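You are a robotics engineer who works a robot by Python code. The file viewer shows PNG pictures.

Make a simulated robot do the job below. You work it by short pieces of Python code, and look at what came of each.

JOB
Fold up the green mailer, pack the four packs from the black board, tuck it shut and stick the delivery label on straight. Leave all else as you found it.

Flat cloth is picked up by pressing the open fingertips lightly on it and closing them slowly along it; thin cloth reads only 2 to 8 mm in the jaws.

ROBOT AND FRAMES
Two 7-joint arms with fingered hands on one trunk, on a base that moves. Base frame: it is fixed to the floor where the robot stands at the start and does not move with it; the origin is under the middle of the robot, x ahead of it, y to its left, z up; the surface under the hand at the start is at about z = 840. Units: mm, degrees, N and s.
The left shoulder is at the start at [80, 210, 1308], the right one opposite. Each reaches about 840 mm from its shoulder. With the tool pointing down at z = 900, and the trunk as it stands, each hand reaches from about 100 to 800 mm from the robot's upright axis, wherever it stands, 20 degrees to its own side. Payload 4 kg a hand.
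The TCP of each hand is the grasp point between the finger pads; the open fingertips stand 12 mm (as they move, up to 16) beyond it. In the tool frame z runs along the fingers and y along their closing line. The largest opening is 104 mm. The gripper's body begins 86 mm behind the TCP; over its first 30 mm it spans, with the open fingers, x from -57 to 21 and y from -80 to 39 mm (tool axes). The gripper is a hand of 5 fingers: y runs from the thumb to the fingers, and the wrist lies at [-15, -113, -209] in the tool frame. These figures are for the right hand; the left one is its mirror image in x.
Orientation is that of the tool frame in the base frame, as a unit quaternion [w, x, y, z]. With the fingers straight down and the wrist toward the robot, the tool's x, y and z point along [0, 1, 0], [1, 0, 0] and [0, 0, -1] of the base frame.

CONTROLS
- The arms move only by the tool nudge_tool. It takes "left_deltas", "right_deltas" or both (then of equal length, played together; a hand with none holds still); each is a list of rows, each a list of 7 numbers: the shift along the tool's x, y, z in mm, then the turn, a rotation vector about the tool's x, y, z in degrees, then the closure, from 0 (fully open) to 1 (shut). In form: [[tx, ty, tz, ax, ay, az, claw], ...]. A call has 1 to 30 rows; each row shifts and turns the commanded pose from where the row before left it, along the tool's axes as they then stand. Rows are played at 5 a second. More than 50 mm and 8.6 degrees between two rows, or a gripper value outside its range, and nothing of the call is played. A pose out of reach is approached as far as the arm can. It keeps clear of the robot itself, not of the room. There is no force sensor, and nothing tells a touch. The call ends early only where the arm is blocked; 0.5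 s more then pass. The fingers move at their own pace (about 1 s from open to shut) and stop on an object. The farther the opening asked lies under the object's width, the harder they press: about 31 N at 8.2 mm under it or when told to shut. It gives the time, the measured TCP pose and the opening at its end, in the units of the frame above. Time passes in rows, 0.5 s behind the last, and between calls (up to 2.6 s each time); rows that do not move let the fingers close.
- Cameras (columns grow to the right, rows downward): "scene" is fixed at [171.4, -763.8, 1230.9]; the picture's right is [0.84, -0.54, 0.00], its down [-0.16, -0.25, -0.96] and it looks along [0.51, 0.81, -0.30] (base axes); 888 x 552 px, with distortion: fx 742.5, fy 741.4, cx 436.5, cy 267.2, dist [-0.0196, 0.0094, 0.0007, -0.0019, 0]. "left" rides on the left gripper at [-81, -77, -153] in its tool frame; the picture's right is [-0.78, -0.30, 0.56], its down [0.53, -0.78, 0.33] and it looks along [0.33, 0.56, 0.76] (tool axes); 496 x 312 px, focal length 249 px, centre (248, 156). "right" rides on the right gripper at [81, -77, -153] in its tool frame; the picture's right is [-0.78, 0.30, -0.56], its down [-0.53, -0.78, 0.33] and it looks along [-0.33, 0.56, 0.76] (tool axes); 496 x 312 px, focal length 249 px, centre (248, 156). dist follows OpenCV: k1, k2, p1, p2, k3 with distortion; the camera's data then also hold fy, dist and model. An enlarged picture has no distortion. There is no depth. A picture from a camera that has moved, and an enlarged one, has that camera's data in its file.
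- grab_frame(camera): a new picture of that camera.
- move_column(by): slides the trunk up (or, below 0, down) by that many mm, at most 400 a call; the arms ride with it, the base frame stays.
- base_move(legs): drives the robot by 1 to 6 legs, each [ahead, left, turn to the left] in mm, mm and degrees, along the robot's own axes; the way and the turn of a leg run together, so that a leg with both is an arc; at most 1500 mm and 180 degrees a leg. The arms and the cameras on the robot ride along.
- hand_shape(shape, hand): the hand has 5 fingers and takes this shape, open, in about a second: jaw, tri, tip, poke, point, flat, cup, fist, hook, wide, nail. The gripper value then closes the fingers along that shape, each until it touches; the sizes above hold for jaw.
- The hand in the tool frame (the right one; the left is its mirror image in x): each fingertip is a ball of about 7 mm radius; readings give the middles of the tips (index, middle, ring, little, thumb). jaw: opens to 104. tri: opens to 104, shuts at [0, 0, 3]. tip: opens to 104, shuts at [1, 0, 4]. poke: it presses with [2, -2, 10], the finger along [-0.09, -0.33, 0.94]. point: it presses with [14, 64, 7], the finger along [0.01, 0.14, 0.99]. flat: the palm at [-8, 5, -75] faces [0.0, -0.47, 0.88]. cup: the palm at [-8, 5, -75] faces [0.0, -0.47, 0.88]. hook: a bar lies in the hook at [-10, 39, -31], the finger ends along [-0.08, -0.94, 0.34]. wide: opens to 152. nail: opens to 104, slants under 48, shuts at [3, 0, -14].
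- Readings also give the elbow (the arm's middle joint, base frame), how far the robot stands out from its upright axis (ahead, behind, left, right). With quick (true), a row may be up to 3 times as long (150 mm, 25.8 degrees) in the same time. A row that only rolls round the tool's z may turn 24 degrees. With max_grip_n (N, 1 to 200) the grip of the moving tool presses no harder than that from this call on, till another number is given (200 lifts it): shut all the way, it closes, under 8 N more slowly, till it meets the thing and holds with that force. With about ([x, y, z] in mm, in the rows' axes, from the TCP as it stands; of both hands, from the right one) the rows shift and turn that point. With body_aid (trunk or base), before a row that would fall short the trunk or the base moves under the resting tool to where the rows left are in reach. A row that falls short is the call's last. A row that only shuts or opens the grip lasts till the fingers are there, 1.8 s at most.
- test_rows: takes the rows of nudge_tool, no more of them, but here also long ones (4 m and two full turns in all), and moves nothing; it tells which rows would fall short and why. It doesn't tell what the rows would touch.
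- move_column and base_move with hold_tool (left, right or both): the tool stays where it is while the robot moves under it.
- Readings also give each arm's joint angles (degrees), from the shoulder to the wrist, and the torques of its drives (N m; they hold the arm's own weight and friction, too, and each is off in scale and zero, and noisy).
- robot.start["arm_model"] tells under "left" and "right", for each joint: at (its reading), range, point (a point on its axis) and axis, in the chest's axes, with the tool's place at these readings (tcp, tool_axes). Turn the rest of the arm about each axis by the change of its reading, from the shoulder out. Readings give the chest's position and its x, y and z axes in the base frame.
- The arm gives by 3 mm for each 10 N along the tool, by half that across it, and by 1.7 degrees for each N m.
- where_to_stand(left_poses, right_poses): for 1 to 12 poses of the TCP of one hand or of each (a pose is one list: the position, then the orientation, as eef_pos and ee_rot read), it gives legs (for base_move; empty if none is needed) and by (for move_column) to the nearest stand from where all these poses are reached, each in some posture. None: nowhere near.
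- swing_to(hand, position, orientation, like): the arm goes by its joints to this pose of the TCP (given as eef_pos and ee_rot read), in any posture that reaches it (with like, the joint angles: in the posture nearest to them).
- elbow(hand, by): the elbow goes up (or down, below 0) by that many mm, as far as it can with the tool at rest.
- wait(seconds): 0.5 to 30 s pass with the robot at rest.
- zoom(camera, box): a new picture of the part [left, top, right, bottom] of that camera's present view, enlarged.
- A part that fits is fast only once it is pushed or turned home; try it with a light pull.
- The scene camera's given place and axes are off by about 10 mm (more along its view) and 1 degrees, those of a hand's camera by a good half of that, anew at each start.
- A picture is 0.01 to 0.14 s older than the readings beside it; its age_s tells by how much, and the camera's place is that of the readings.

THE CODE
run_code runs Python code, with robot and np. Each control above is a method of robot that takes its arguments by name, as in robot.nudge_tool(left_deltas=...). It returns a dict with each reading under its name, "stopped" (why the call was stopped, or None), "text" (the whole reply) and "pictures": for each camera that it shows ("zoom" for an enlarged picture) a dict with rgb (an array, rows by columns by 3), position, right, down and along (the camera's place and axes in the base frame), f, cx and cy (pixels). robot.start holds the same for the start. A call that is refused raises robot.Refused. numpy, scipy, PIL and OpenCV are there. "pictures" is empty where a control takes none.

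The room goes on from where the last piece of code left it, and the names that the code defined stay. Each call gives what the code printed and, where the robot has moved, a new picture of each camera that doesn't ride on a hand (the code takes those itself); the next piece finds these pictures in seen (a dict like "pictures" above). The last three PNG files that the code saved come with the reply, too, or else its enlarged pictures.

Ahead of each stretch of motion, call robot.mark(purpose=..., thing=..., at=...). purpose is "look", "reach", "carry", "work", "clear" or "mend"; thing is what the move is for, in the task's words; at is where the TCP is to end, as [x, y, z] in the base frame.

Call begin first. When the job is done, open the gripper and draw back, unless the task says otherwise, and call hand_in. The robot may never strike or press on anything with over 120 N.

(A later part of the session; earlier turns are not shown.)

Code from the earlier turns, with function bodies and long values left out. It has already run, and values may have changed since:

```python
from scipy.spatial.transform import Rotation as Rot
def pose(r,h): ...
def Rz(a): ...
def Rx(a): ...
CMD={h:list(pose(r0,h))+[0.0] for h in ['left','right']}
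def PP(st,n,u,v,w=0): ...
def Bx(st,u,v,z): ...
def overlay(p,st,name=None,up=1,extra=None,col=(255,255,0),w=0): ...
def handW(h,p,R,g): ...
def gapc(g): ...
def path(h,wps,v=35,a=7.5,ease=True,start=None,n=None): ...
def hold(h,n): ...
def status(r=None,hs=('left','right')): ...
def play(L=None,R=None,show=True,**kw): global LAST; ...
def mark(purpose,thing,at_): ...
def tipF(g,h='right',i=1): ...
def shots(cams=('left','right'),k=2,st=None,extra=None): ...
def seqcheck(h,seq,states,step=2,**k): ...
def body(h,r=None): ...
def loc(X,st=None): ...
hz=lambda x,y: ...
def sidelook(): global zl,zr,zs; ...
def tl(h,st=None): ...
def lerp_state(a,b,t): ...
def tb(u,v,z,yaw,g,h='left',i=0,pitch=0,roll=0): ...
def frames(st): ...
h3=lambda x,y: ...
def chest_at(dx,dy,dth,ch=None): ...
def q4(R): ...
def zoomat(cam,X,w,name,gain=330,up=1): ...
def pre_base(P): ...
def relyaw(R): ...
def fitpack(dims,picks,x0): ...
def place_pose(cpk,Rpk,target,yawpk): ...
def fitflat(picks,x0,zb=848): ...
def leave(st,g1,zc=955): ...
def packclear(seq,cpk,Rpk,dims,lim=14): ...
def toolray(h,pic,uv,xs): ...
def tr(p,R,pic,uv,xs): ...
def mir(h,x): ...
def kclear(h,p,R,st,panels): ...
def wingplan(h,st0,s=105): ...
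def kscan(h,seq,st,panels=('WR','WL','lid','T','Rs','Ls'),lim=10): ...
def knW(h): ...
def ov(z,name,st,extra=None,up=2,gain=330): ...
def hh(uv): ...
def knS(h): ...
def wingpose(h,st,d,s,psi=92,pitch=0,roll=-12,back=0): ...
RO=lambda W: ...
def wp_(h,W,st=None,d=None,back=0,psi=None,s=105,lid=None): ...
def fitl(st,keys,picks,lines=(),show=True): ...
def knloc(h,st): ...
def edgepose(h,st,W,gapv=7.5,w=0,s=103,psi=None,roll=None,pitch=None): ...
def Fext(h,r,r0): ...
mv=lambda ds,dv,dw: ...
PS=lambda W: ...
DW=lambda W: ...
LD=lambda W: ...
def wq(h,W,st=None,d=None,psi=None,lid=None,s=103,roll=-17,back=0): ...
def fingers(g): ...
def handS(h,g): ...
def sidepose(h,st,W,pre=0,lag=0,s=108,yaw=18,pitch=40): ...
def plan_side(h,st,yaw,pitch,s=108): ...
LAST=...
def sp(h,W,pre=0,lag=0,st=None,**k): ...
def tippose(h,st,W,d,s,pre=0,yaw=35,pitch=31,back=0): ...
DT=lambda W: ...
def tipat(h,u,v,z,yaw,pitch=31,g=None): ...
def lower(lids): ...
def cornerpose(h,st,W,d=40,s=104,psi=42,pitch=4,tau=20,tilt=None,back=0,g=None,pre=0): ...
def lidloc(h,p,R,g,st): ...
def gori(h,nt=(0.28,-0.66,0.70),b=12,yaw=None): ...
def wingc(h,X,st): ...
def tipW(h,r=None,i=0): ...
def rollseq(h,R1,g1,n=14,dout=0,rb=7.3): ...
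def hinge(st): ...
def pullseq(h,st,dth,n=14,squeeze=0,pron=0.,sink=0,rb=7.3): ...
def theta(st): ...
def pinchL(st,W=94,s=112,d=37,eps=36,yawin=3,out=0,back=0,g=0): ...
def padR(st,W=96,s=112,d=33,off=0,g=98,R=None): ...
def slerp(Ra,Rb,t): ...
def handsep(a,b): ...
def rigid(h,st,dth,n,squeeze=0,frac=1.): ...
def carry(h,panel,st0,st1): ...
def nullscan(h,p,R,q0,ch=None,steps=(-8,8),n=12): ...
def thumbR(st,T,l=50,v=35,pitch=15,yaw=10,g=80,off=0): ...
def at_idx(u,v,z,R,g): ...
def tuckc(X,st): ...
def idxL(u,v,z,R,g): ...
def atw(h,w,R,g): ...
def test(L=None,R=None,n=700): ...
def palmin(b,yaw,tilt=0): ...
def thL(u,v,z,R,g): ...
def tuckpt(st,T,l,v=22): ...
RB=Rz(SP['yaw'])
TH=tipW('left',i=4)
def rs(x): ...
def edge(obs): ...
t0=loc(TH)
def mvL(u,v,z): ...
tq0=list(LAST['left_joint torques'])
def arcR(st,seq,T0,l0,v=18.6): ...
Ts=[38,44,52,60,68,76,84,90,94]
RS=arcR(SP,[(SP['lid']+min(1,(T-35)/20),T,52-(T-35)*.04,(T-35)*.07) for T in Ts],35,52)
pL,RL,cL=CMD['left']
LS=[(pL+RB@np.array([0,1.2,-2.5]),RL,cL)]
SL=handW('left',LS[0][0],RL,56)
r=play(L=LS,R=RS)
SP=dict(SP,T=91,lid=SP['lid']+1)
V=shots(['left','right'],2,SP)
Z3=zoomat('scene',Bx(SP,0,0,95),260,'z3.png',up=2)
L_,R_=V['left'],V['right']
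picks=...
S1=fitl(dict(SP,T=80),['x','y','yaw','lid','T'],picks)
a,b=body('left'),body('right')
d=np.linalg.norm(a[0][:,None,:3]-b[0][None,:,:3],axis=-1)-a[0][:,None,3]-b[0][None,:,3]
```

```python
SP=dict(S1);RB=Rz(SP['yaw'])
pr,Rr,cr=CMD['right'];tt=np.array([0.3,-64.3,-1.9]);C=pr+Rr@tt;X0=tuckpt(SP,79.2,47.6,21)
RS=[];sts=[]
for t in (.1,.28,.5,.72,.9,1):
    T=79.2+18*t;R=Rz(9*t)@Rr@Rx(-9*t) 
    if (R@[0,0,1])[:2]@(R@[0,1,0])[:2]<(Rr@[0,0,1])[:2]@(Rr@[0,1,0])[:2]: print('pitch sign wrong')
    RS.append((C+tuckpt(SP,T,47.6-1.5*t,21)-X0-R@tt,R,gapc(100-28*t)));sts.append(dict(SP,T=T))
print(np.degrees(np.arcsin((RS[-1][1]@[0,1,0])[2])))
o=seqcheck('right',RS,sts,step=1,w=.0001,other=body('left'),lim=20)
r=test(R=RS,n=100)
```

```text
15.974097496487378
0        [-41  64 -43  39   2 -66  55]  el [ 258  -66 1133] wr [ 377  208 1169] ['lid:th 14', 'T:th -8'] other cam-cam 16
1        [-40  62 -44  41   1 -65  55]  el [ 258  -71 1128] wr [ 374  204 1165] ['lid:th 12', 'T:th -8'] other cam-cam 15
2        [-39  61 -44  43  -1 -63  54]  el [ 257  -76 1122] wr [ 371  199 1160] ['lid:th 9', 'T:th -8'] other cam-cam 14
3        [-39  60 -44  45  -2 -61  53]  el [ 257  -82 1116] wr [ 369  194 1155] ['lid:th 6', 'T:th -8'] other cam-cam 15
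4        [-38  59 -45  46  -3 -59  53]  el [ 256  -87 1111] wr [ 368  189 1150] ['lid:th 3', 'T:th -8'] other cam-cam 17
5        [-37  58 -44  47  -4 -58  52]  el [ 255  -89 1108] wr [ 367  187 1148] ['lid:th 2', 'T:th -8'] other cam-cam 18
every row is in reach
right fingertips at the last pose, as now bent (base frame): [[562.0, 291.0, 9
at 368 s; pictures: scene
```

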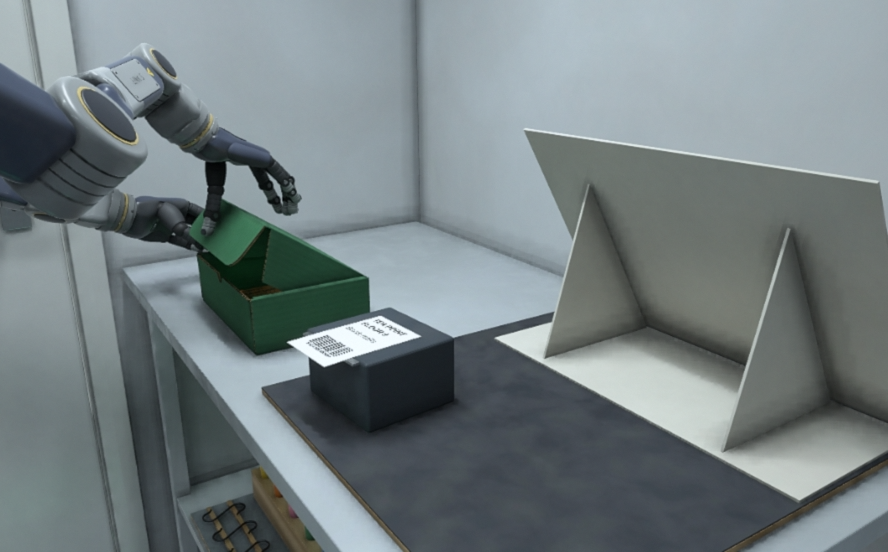

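```python
RS=[];LS=[]
pL,RL,cL=CMD['left'];tl=np.array([-0.4,-36.2,3.3]);CL=pL+RL@tl
for t in (.1,.28,.5,.72,.9,1):
    T=79.2+18*t;R=Rz(11*t)@Rr@Rx(-9*t)
    RS.append((C+tuckpt(SP,T,47.6-1.5*t,21)-X0-R@tt,R,gapc(100-28*t)))
    R=Rz(-7*min(1,t*1.5))@RL;LS.append((CL-R@tl,R,cL))
print([handsep(a,b) for a,b in zip(LS,RS)])
mark('work','tuck flap of the green mailer: fold it past a right angle',RS[-1][0])
r=play(L=LS,R=RS)
SP=dict(SP,T=100)
print(loc(tipW('left',i=4)).round(1),tuckc(tipW('right',i=4),SP))
V=shots(['left','right'],2,SP)
Z3=zoomat('scene',Bx(SP,0,0,95),260,'z3.png',up=2)
```

```text
['cam-cam 20', 'cam-cam 22', 'cam-cam 25', 'cam-cam 30', 'cam-cam 33', 'cam-cam 35']
rows 6 t 369.8 chest [-23.0, -4.5, 1279.0] 
left pos [499.1 363.8 923.4] err [-0.5 -1.5  5.1] rot err [-0.8 -0.4  0.1] gap 57.0 q [-77.9, -57.2, 62.6, 90.3, -14.8, -5.9, 141.2] el [6.5, 450.9, 1125.6]
   tips [[-6.1, 34.6, 4.0], [10.2, 34.8, 4.1], [27.5, 35.9, 1.4], [42.6, 38.0, -11.7], [0.5, -34.7, 2.3]] tq [-0.68, -9.59, 1.48, 1.69, -0.72, -0.64, -0.56]
right pos [511.4 264.5 977.8] err [-3.3 -1.  -0.1] rot err [-0.2  0.4  0. ] gap 96.7 q [-35.9, 57.9, -47.0, 49.1, -0.6, -58.1, 50.9] el [261.0, -99.5, 1107.4]
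   tips [[6.1, 52.6, 4.0], [-11.4, 54.1, 3.9], [-26.8, 52.2, 0.6], [-43.4, 51.8, -16.1], [-0.8, -55.8, 1.7]] tq [2.22, 14.64, 1.69, 4.07, -1.07, 0.76, 0.01]
[-51.4 118.4  80.5] [44.4 22.1 -1.6]
at 376 s; pictures: scene, left.png, right.png, z3.png
```

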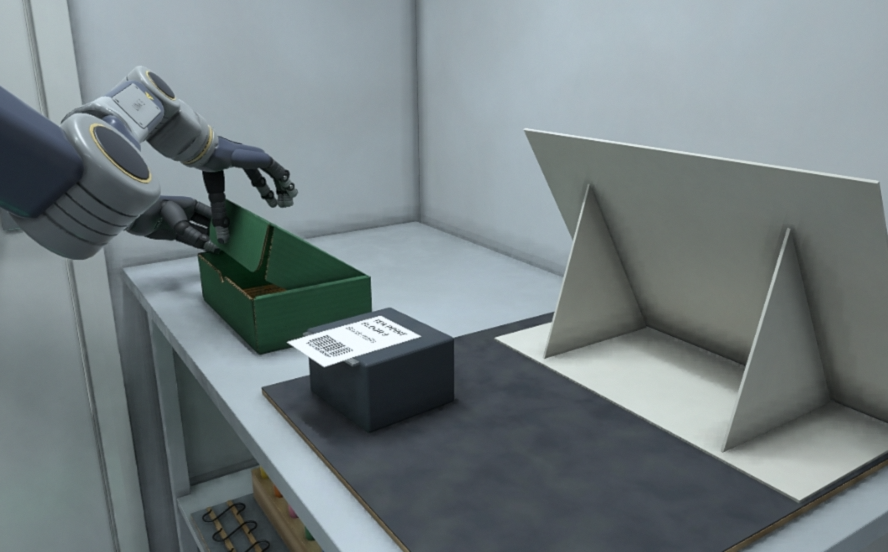

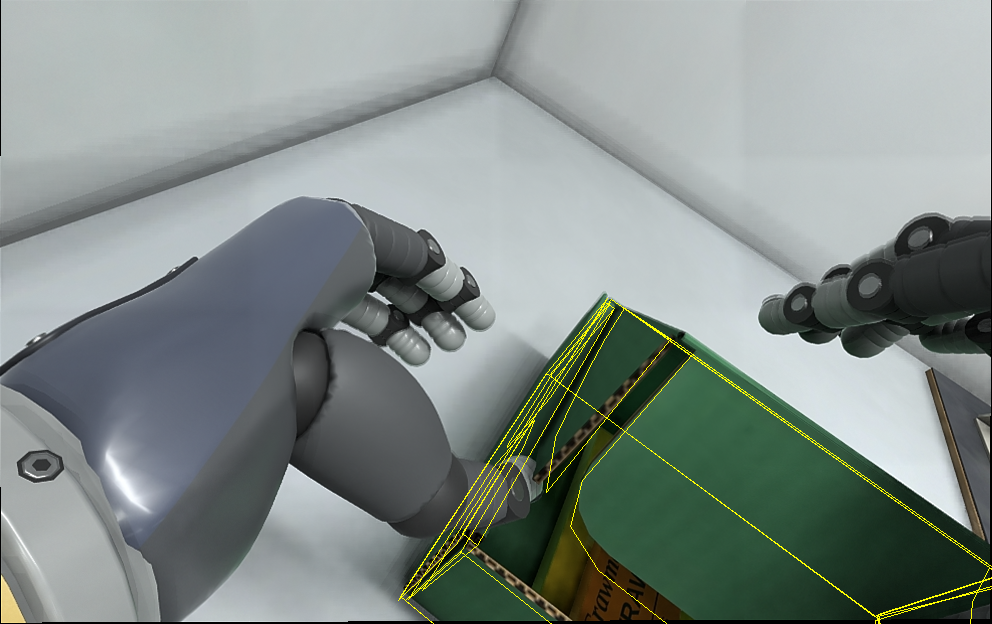

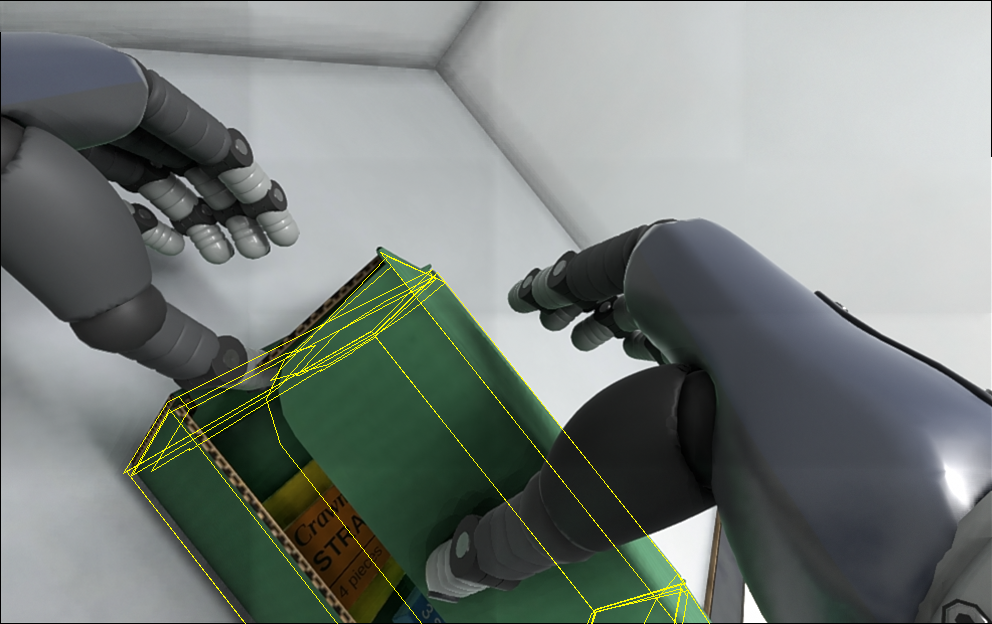

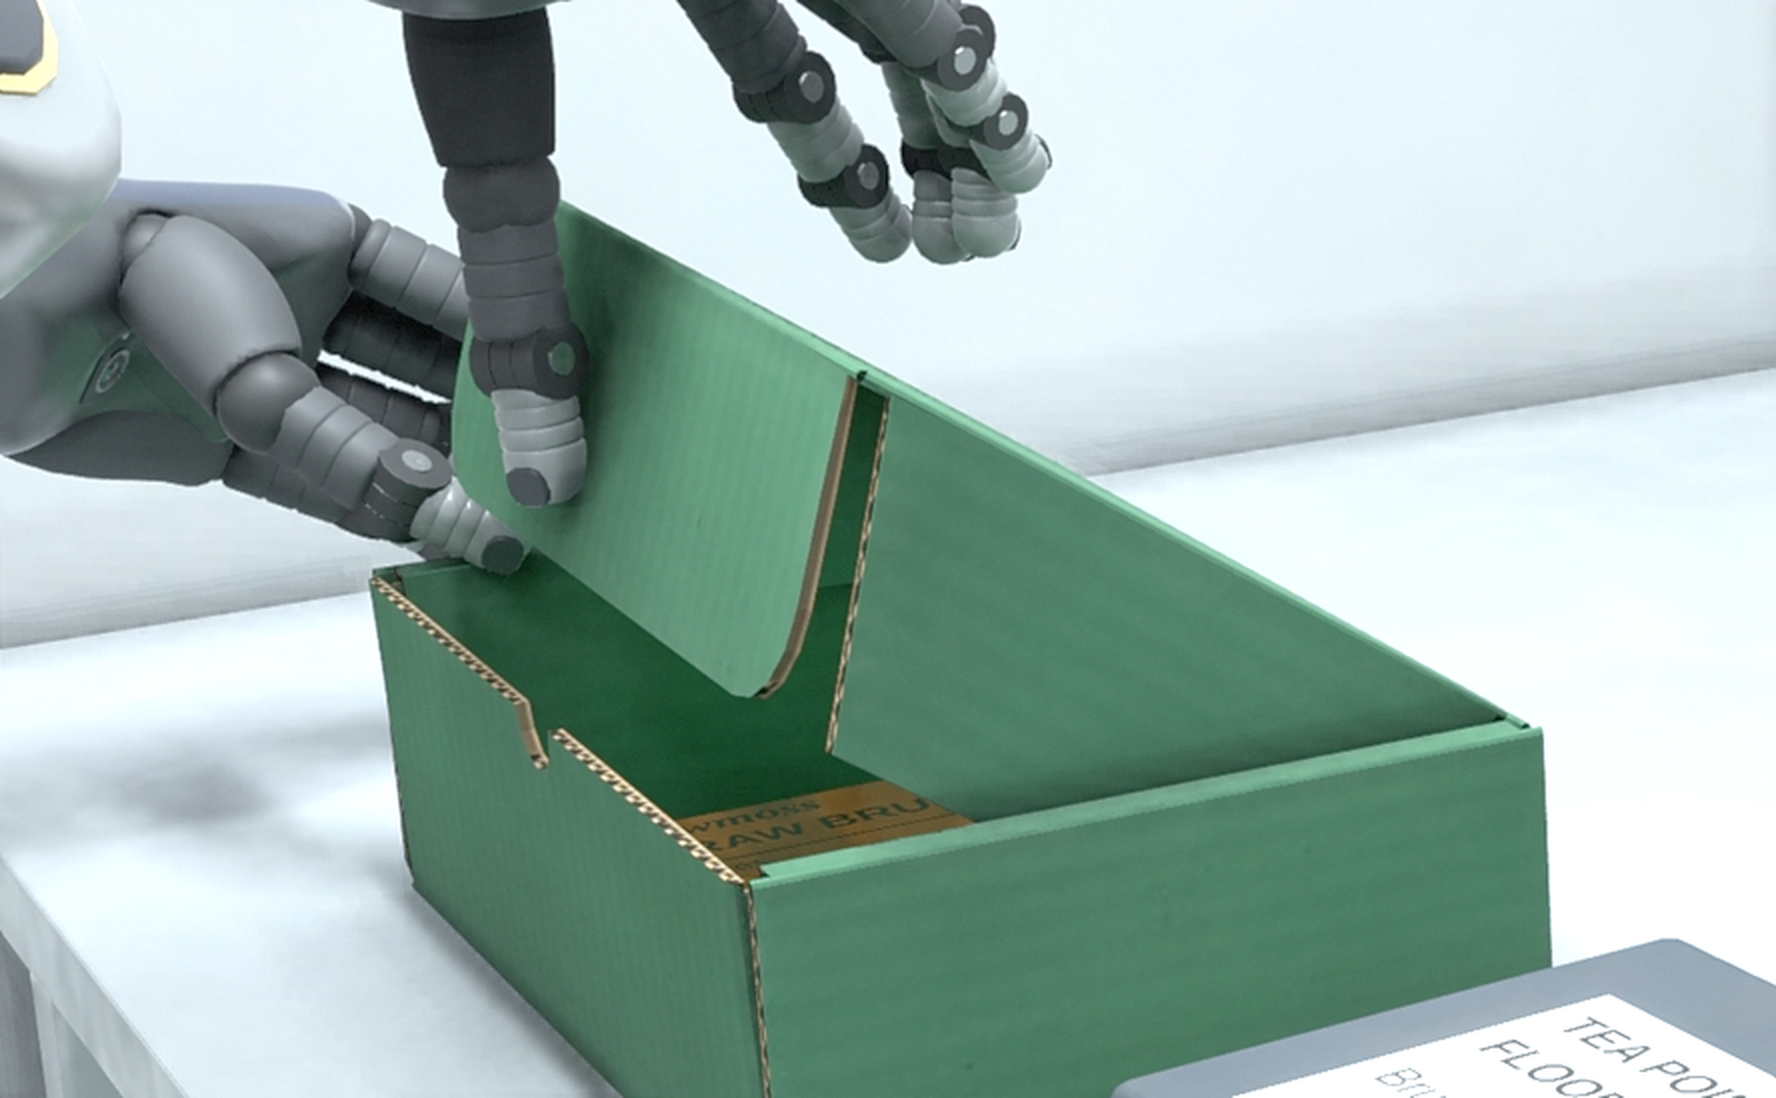

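```python
import re
def tipsnow(h):
    r=robot.test_rows(**{h+'_deltas':[[0,0,0,0,0,0,CMD[h][2]]]});t=np.array(eval(r['text'].split('(base frame): ')[1].split('\n')[0]))
    return t,((t-CMD[h][0])@CMD[h][1]).round(0)
tR,ttR=tipsnow('right');print(ttR.tolist())
L_,R_=V['left'],V['right']
picks=[('F',(-152,120.5),Z3,hh((372,580))),('F',(-152,-120.5),Z3,hh((739,882))),('F',(-152,11),Z3,hh((521,703))),('F',(-152,-11),Z3,hh((557,734))),('B',(152,-120.5),Z3,hh((1528,728))),
('F',(-79,120.5,-1.5),Z3,hh((414,885))),('lid',(307,-112.5,0),Z3,hh((863,376))),('WR',(277.5,-176,0),Z3,hh((831,750))),
('T',(374,87,-1.5),Z3,hh((470,505))),('T',(374,-87,-1.5),Z3,hh((738,693))),('T',(354,-107,0),Z3,hh((797,637))),('lid',(307,112.5,0),R_,(381,250)),('T',(374,87,-1.5),L_,(611,560))]
S1=fitl(dict(SP,T=110),['x','y','yaw','lid','T'],picks)
print('theta',theta(S1));print(tuckc(tipW('right',i=4),S1), tuckc(tR[4],S1),loc(tipW('left',i=4),S1))
T_=frames(S1)['lid'];print([(T_[0].T@(t-T_[1])-[152,0,0]).round(0).tolist() for t in tR])
print('tuck tip',loc(PP(S1,'T',374,0,-1.5),S1).round(1))
overlay(Z3,S1,'z3.png',up=2)
```

```text
[[6.0, 51.0, 6.0], [-10.0, 53.0, 5.0], [-26.0, 51.0, 0.0], [-42.0, 50.0, -15.0], [-1.0, -58.0, 4.0]]
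{'x': 530.18, 'y': 217.36, 'yaw': -0.18, 'lid': 59.68, 'T': 105.94} res [0.6 1.3 0.5 0.8 1.1 3.1 2.1 2.8 1.5 2.2 2.1 2.2 3.1] []
theta 34.32
[45.5 23.1 -8.7] [47.9 23.4 -5.5] [-53.35513605 119.29127182  80.48463421]
[[87.0, 76.0, -27.0], [82.0, 62.0, -34.0], [80.0, 46.0, -39.0], [87.0, 30.0, -53.0], [147.0, 23.0, 48.0]]
tuck tip [-66.5  -0.   97.1]
at 378 s; pictures: scene, z3.png
```

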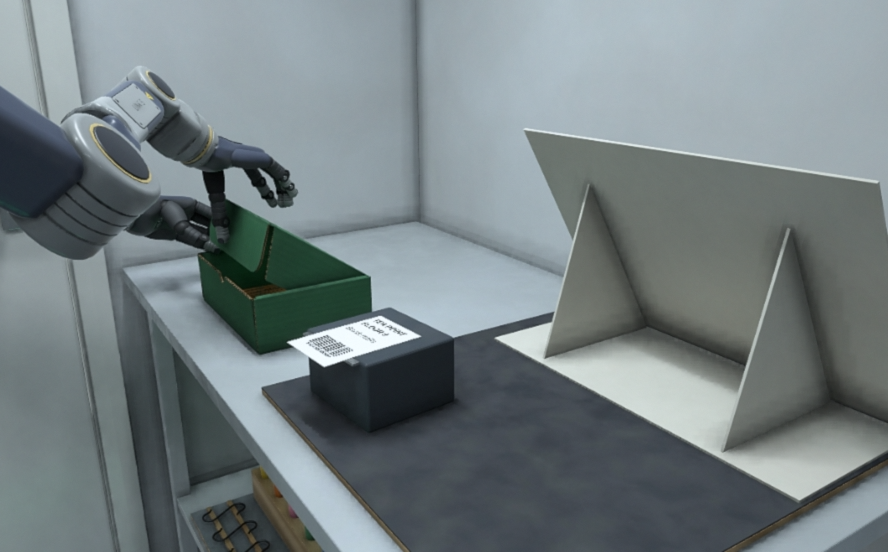

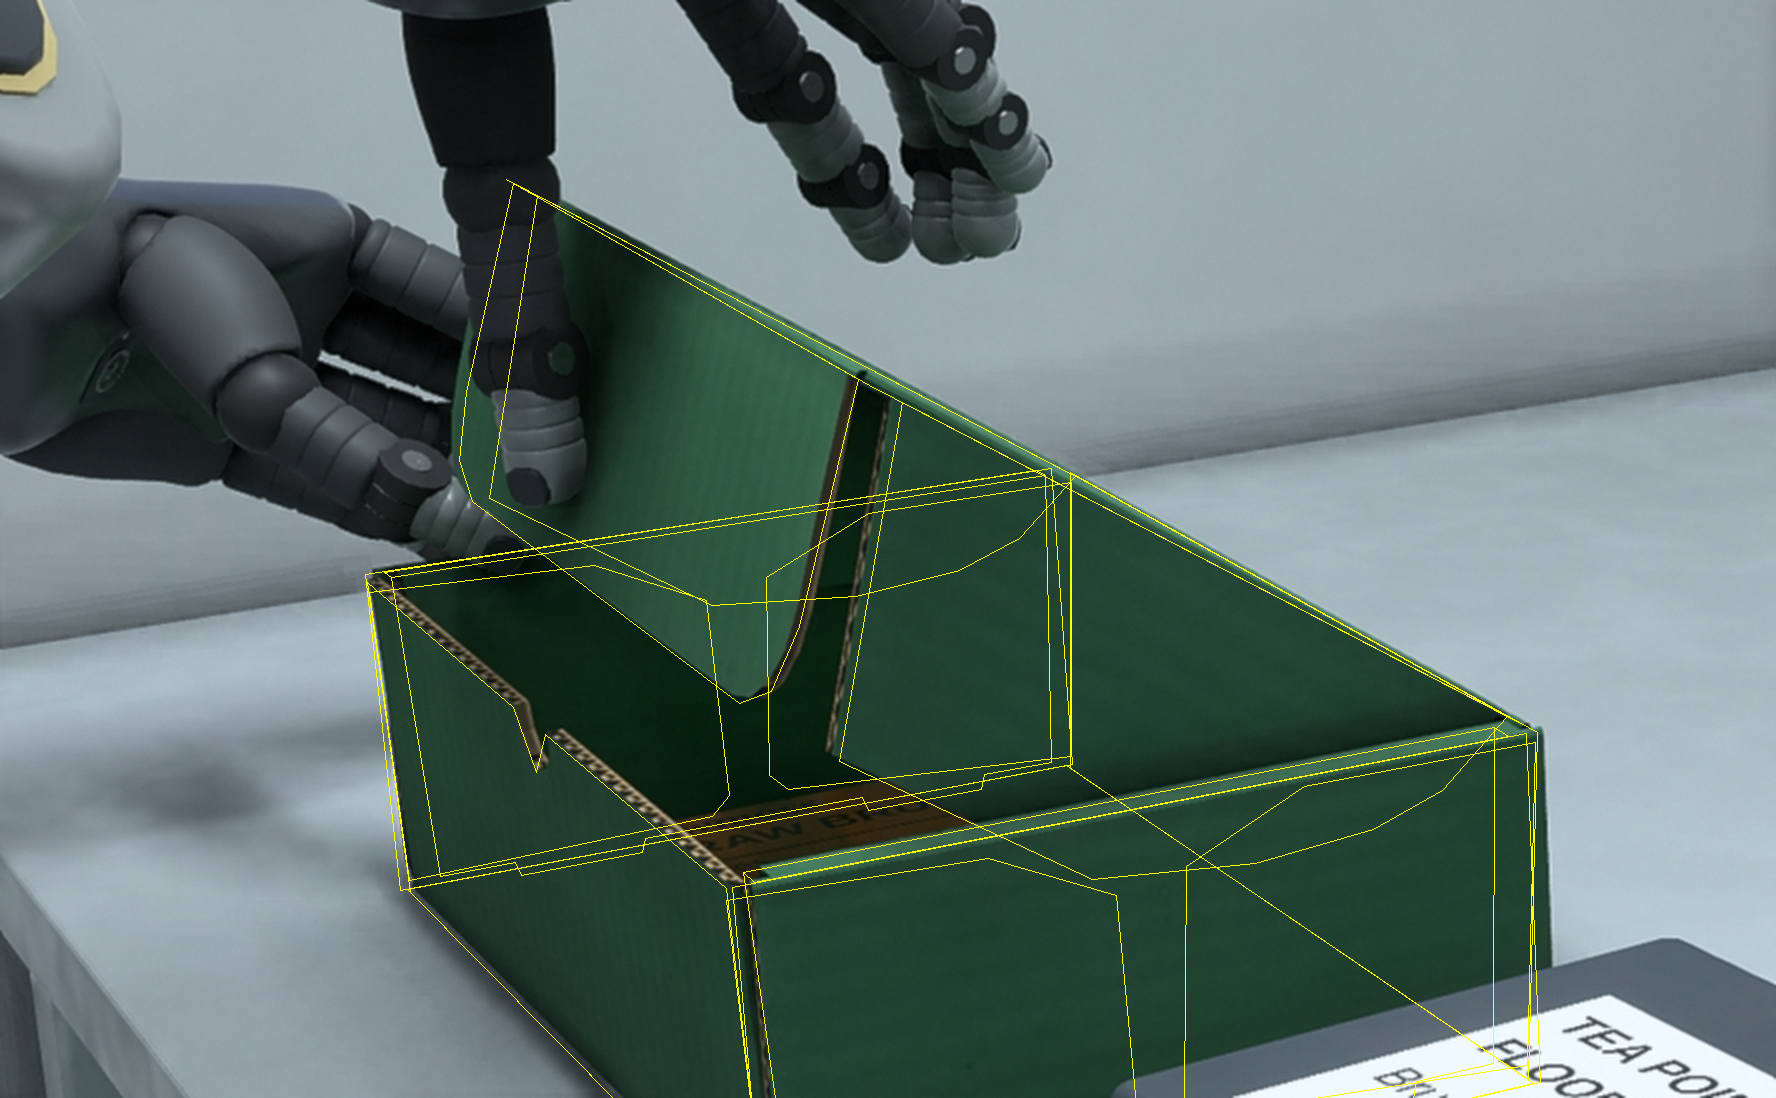

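```python
SP=dict(S1,lid=59.2,T=106.5);RB=Rz(SP['yaw'])
pr,Rr,cr=CMD['right'];pm,Rm_=pose(LAST,'right')
tth=np.array([-0.8,-56.5,2.5]);tix=np.array([6.1,52,4.5])
def lidc(X,st):
    T_=frames(st)['lid'];return (T_[0].T@(X-T_[1])-[152,0,0]).round(1)
err=pm-pr;print('err',err,'idx',lidc(pm+Rm_@tix,SP),'th',tuckc(pm+Rm_@tth,SP))
C=pr+Rr@tth
def rotabout(P,R,C,ax,deg):
    Q=Rot.from_rotvec(np.array(ax)*np.radians(deg)).as_matrix();return C+Q@(P-C),Q@R
VAX=RB@[0,1.,0]
for dp in (6,8,9,10):
    p,R=rotabout(pr,Rr,C,VAX,dp);print(dp,lidc(p+err+R@tix,SP),lidc(p+err+R@np.array([-11.4,54,4]),SP))
B0=[(*rotabout(pr,Rr,C,VAX,9.5*t),cr) for t in (.2,.55,.85,1)]
pL,RL,cL=CMD['left'];tL=loc(tipW('left',i=4));print(tL)
Rs_=palmin(26,-18)
la=(pL+RB@np.array([-5,3,5.5]),RL,cL);lb=(pL+RB@np.array([-22,16,14.]),RL,cL);lc=(np.array([408,408,985.]),Rs_,cL)
AL=hold('left',4)+path('left',[la,lb,lc],v=28)
oth=handW('right',B0[-1][0],B0[-1][1],92)
o=seqcheck('left',AL[3:],SP,step=2,w=.0001,other=oth,lim=14)
H=hinge(SP);SL=handW('left',lc[0],lc[1],56)
B1=[(*rotabout(B0[-1][0],B0[-1][1],H,-VAX,a),gapc(92)) for a in (0,4,8,13)]
o=seqcheck('right',B1,[dict(SP,lid=SP['lid']+a) for a in (0,4,8,13)],step=1,w=.0001,other=SL,lim=14)
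```

```text
err [-3.30931015 -0.95316816 -0.08718574] idx [ 90.4  74.8 -26. ] th [47.8 22.9 -9.3]
6 [ 83.2  74.8 -19.7] [ 75.8  59.8 -25.3]
8 [ 80.8  74.8 -17.3] [ 73.3  59.8 -22.6]
9 [ 79.7  74.8 -16.1] [ 72.1  59.8 -21.3]
10 [ 78.6  74.8 -14.9] [ 70.9  59.8 -19.9]
[-53.35513605 119.29127182  80.48463421]
0        [-79 -57  63  89 -14  -6 140]  el [   8  452 1123] wr [ 286  405 1016] ['F:th 13', 'FL:th_tip -2', 'Lo:th_tip -5', 'Ls:th_tip -8', 'Li:th_tip -6', 'WL:th_tip 8'] other cam-cam 42
2        [-75 -60  61  92 -12  -4 139]  el [ -10  456 1138] wr [ 268  418 1028] ['F:th_tip 13', 'FL:th_tip 13', 'Lo:th_tip 8', 'Ls:th_tip 8', 'Li:th_tip 12'] other cam-cam 53
4        [-64 -61  59  99 -11  -6 138]  el [ -56  441 1144] wr [ 227  417 1046] [] other cam-cam 74
6        [-48 -53  56 111 -15 -19 135]  el [-105  379 1105] wr [ 193  374 1060] [] other cam-cam 86
7        [-43 -49  54 113 -16 -22 133]  el [-112  358 1092] wr [ 188  361 1063] [] other cam-cam 87
0        [-38  62 -42  40  10 -57  44]  el [ 264  -82 1126] wr [ 401  184 1162] ['lid:th 4', 'T:th_tip -5'] other cam-cam 87
1        [-37  59 -44  43   4 -56  47]  el [ 259  -88 1114] wr [ 385  184 1146] ['lid:th 4', 'T:th_tip -5'] other cam-cam 78
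2        [-37  57 -45  45  -2 -55  51]  el [ 253  -92 1103] wr [ 369  184 1129] ['lid:th 4', 'T:th_tip -5'] other cam-cam 73
3        [-37  54 -47  47  -9 -53  57]  el [ 246  -97 1092] wr [ 351  184 1107] ['F:th_tip 9', 'lid:th 4', 'T:th_tip -5'] other cam-cam 74
at 378 s; pictures: none, as the robot has not moved
```

```python
from scipy.optimize import brentq
X0=tuckpt(SP,106.5,47.8,23)
RS=[];sts=[]
for dl,T,c in ((0.2,106.5,14),(0.8,106.5,9.5),(2,106.2,6),(4,105.8,2.5),(6.2,105.3,0.3),(8.4,104.8,-.7),(10.6,104.4,-1.3),(12.4,104.1,-1.5),(13.6,104,-1.5)):
    st=dict(SP,lid=SP['lid']+dl,T=T);Cn=C+tuckpt(st,T,47.8-dl*.06,23)-X0
    def pz(dp):
        R=Rot.from_rotvec(VAX*np.radians(dp)).as_matrix()@Rr;return Cn-R@tth,R
    f=lambda dp:-lidc(pz(dp)[0]+err+pz(dp)[1]@tix,st)[2]-8.8-c
    dp=brentq(f,-15,25);p,R=pz(dp);RS.append((p,R,cr));sts.append(st);print(dl,round(dp,1),lidc(p+err+R@tix,st),loc(p+err+R@tth).round(1))
LS=[(pL+RB@np.array([-1,3,0.])*t,RL,cL) for t in (.5,1)]
print([handsep(LS[-1],b) for b in RS])
mark('work','tuck flap of the green mailer: tuck it in behind the front wall',RS[-1][0])
r=play(L=LS,R=RS)
SP=sts[-1]
print(loc(tipW('left',i=4)).round(1),tuckc(tipW('right',i=4),SP),lidc(tipW('right'),SP))
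V=shots(['left','right'],2,SP)
Z3=zoomat('scene',Bx(SP,0,0,75),260,'z3.png',up=2)
```

```text
0.2 3.1 [ 86.5  74.8 -22.8] [-67.   23.  117.8]
0.8 6.4 [ 81.8  74.8 -18.3] [-67.5  23.  116.3]
2 8.1 [ 78.8  74.8 -14.8] [-68.6  23.  113.3]
4 8.9 [ 76.1  74.8 -11.3] [-70.2  23.  108.2]
6.2 8.4 [74.8 74.8 -9.1] [-71.8  23.  102.6]
8.4 7.0 [74.5 74.8 -8.1] [-73.2  23.   96.8]
10.6 5.3 [74.4 74.8 -7.5] [-74.3  23.   91. ]
12.4 3.8 [74.4 74.8 -7.3] [-75.   23.   86.2]
13.6 2.6 [74.5 74.8 -7.3] [-75.4  23.   83. ]
['cam-cam 39', 'cam-cam 40', 'cam-cam 40', 'cam-cam 39', 'cam-cam 36', 'cam-cam 33', 'cam-cam 31', 'cam-cam 30', 'cam-cam 31']
rows 9 t 380.0 chest [-23.0, -6.4, 1277.5] 
left pos [499.8 365.  922. ] err [ 1.2 -3.3  3.7] rot err [-0.5 -0.4 -0. ] gap 56.2 q [-77.8, -57.0, 62.7, 89.8, -14.9, -5.4, 141.0] el [5.3, 450.4, 1121.4]
   tips [[-6.1, 34.6, 4.0], [10.2, 34.8, 4.1], [27.5, 35.9, 1.4], [42.6, 38.0, -11.7], [-0.7, -36.4, 2.0]] tq [-0.25, -10.19, 2.6, 1.93, -0.61, -0.68, -0.45]
right pos [506.8 266.8 949. ] err [-0.2  1.3  8.7] rot err [ 1.1 -1.2 -0.2] gap 89.4 q [-36.8, 55.6, -46.5, 46.5, -2.5, -54.0, 53.7] el [252.2, -98.2, 1099.8]
   tips [[4.6, 54.5, 3.1], [-12.0, 51.6, 3.8], [-27.8, 46.5, 0.4], [-43.2, 48.1, -15.1], [-0.2, -48.9, 4.1]] tq [-0.77, 6.12, -0.2, 1.27, 1.07, -0.39, -0.25]
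[-53.6 119.   80.1] [38.4 29.6  0. ] [ 73.8  76.3 -20.7]
at 380 s; pictures: scene, left.png, right.png, z3.png
```

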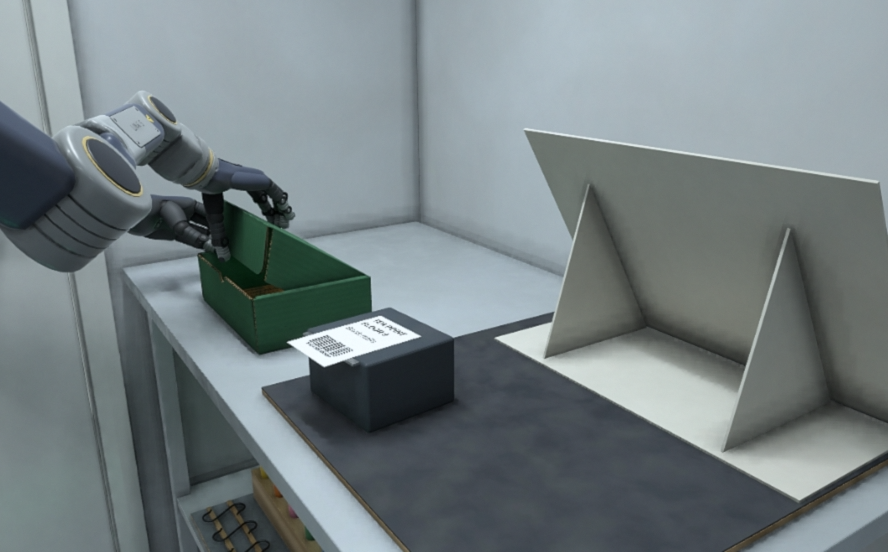

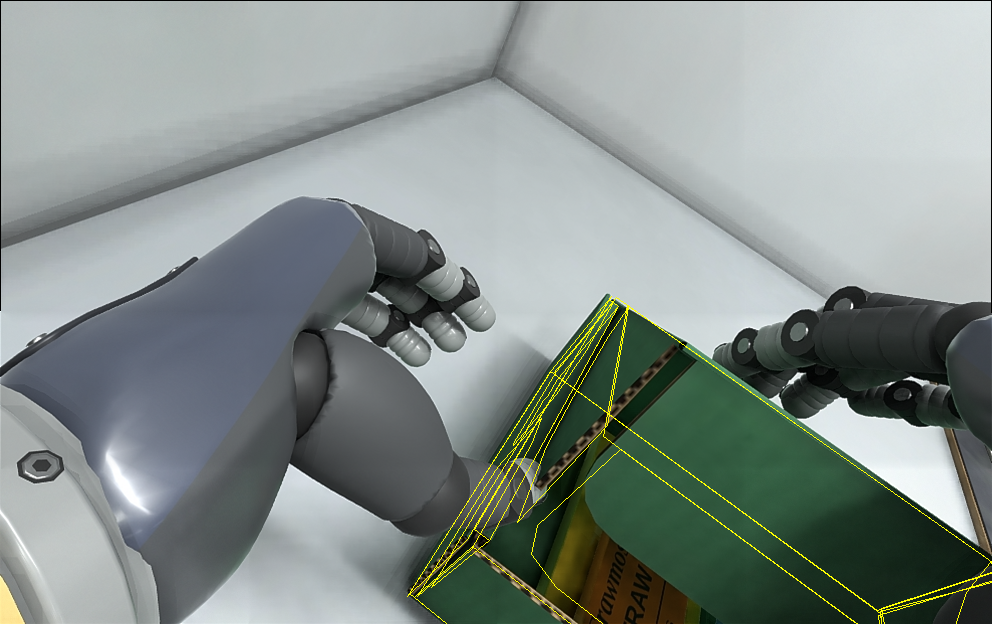

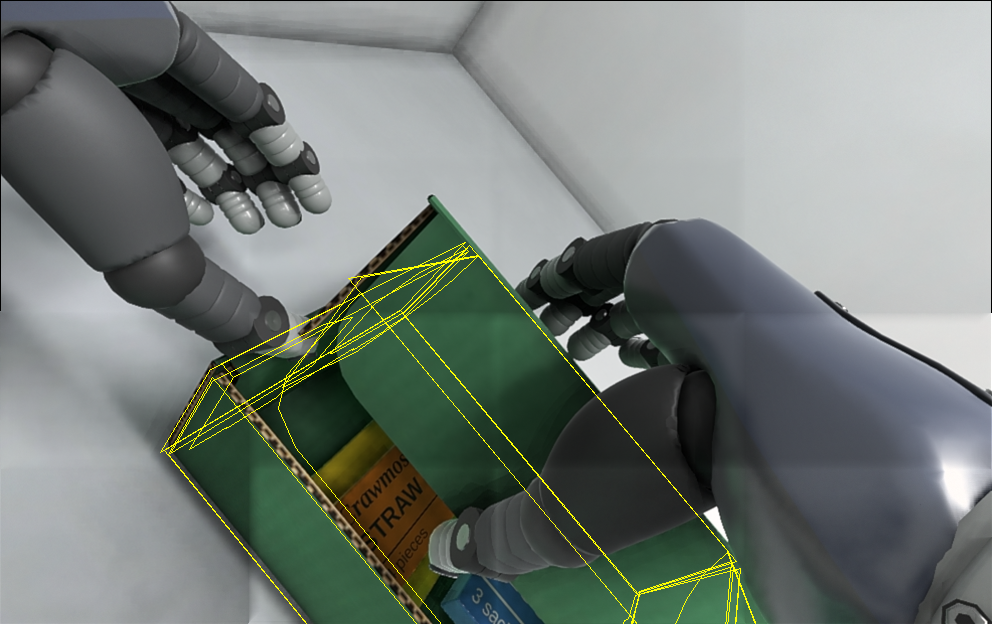

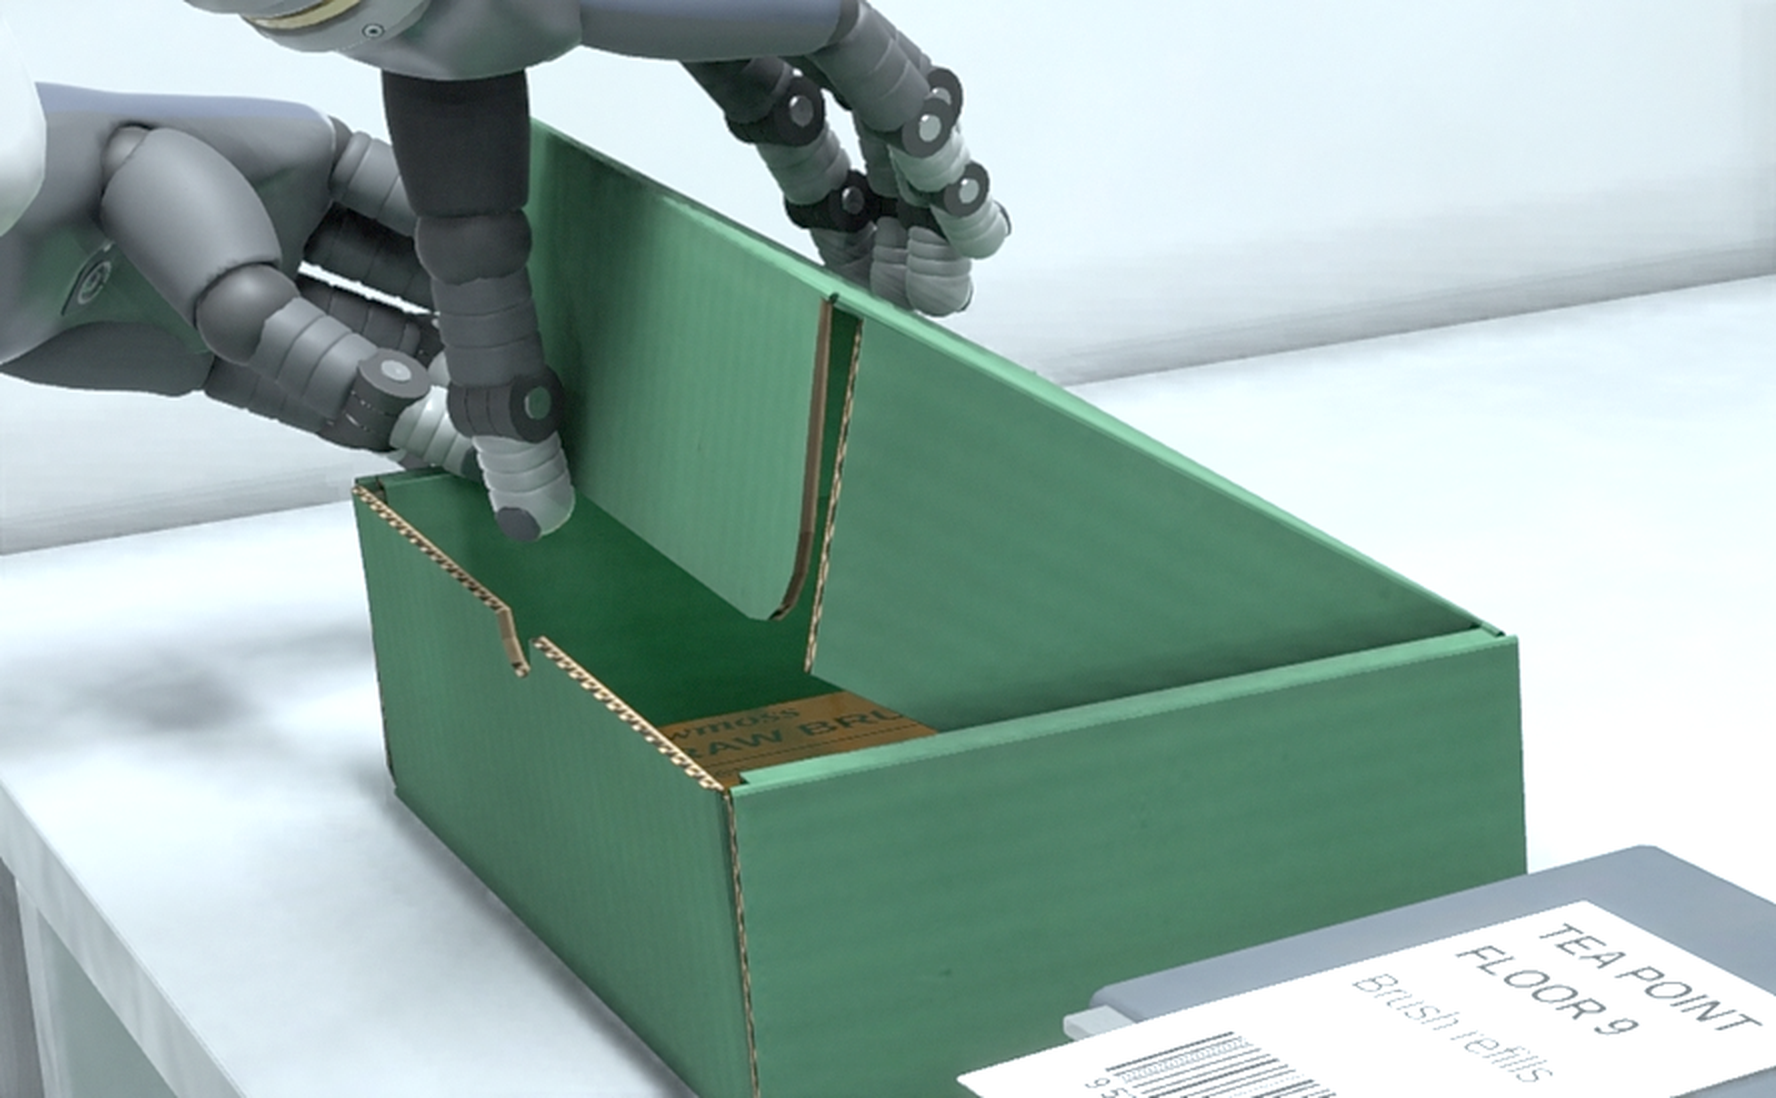

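```python
pL,RL,cL=CMD['left']
LS=[(pL+RB@np.array(d),RL,cL) for d in ([-2,1,2.],[-5,2.5,3.5],[-9,4.5,5],[-14,7,7.5],[-21,12,12])]
mark('clear','left thumb from under the wing of the green mailer',LS[-1][0])
r=play(L=LS);status(r,['right'])
print(loc(tipW('left',i=4)).round(1),tuckc(tipW('right',i=4),SP),lidc(tipW('right'),SP),loc(tipW('right',i=4)).round(1))
V=shots(['left','right'],2,SP)
Z3=zoomat('scene',Bx(SP,0,0,75),260,'z3.png',up=2)
```

```text
rows 5 t 381.6 chest [-22.0, -1.2, 1279.1] 
left pos [477.2 378.8 931.2] err [-0.4 -1.6  0.9] rot err [-0.1 -0.4  0.2] gap 56.8 q [-72.9, -59.7, 60.8, 92.9, -14.4, -3.8, 140.4] el [-18.0, 450.5, 1136.5]
   tips [[-6.1, 34.6, 4.0], [10.2, 34.8, 4.1], [27.5, 35.9, 1.4], [42.6, 38.0, -11.7], [2.9, -36.1, 2.6]] tq [-0.94, -9.58, 4.46, 4.67, -0.33, 0.42, -0.03]
right pos [505.7 268.8 943.1] err [-1.3  3.3  2.8] rot err [ 0.7 -0.6  0.1] gap 89.5 q [-36.8, 55.3, -46.5, 46.4, -2.0, -53.9, 53.4] el [251.5, -95.8, 1095.4]
   tips [[7.3, 51.9, 3.9], [-11.2, 51.0, 3.8], [-27.8, 46.5, 0.4], [-43.2, 48.1, -15.1], [0.2, -51.5, 4.0]] tq [2.35, 11.42, 1.4, 2.62, -0.37, -0.52, -0.33]
[-76.9 133.8  85.7] [44.7 30.5 -2.8] [ 75.   80.  -11.7] [-68.8  30.5  84.8]
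at 382 s; pictures: scene, left.png, right.png, z3.png
```

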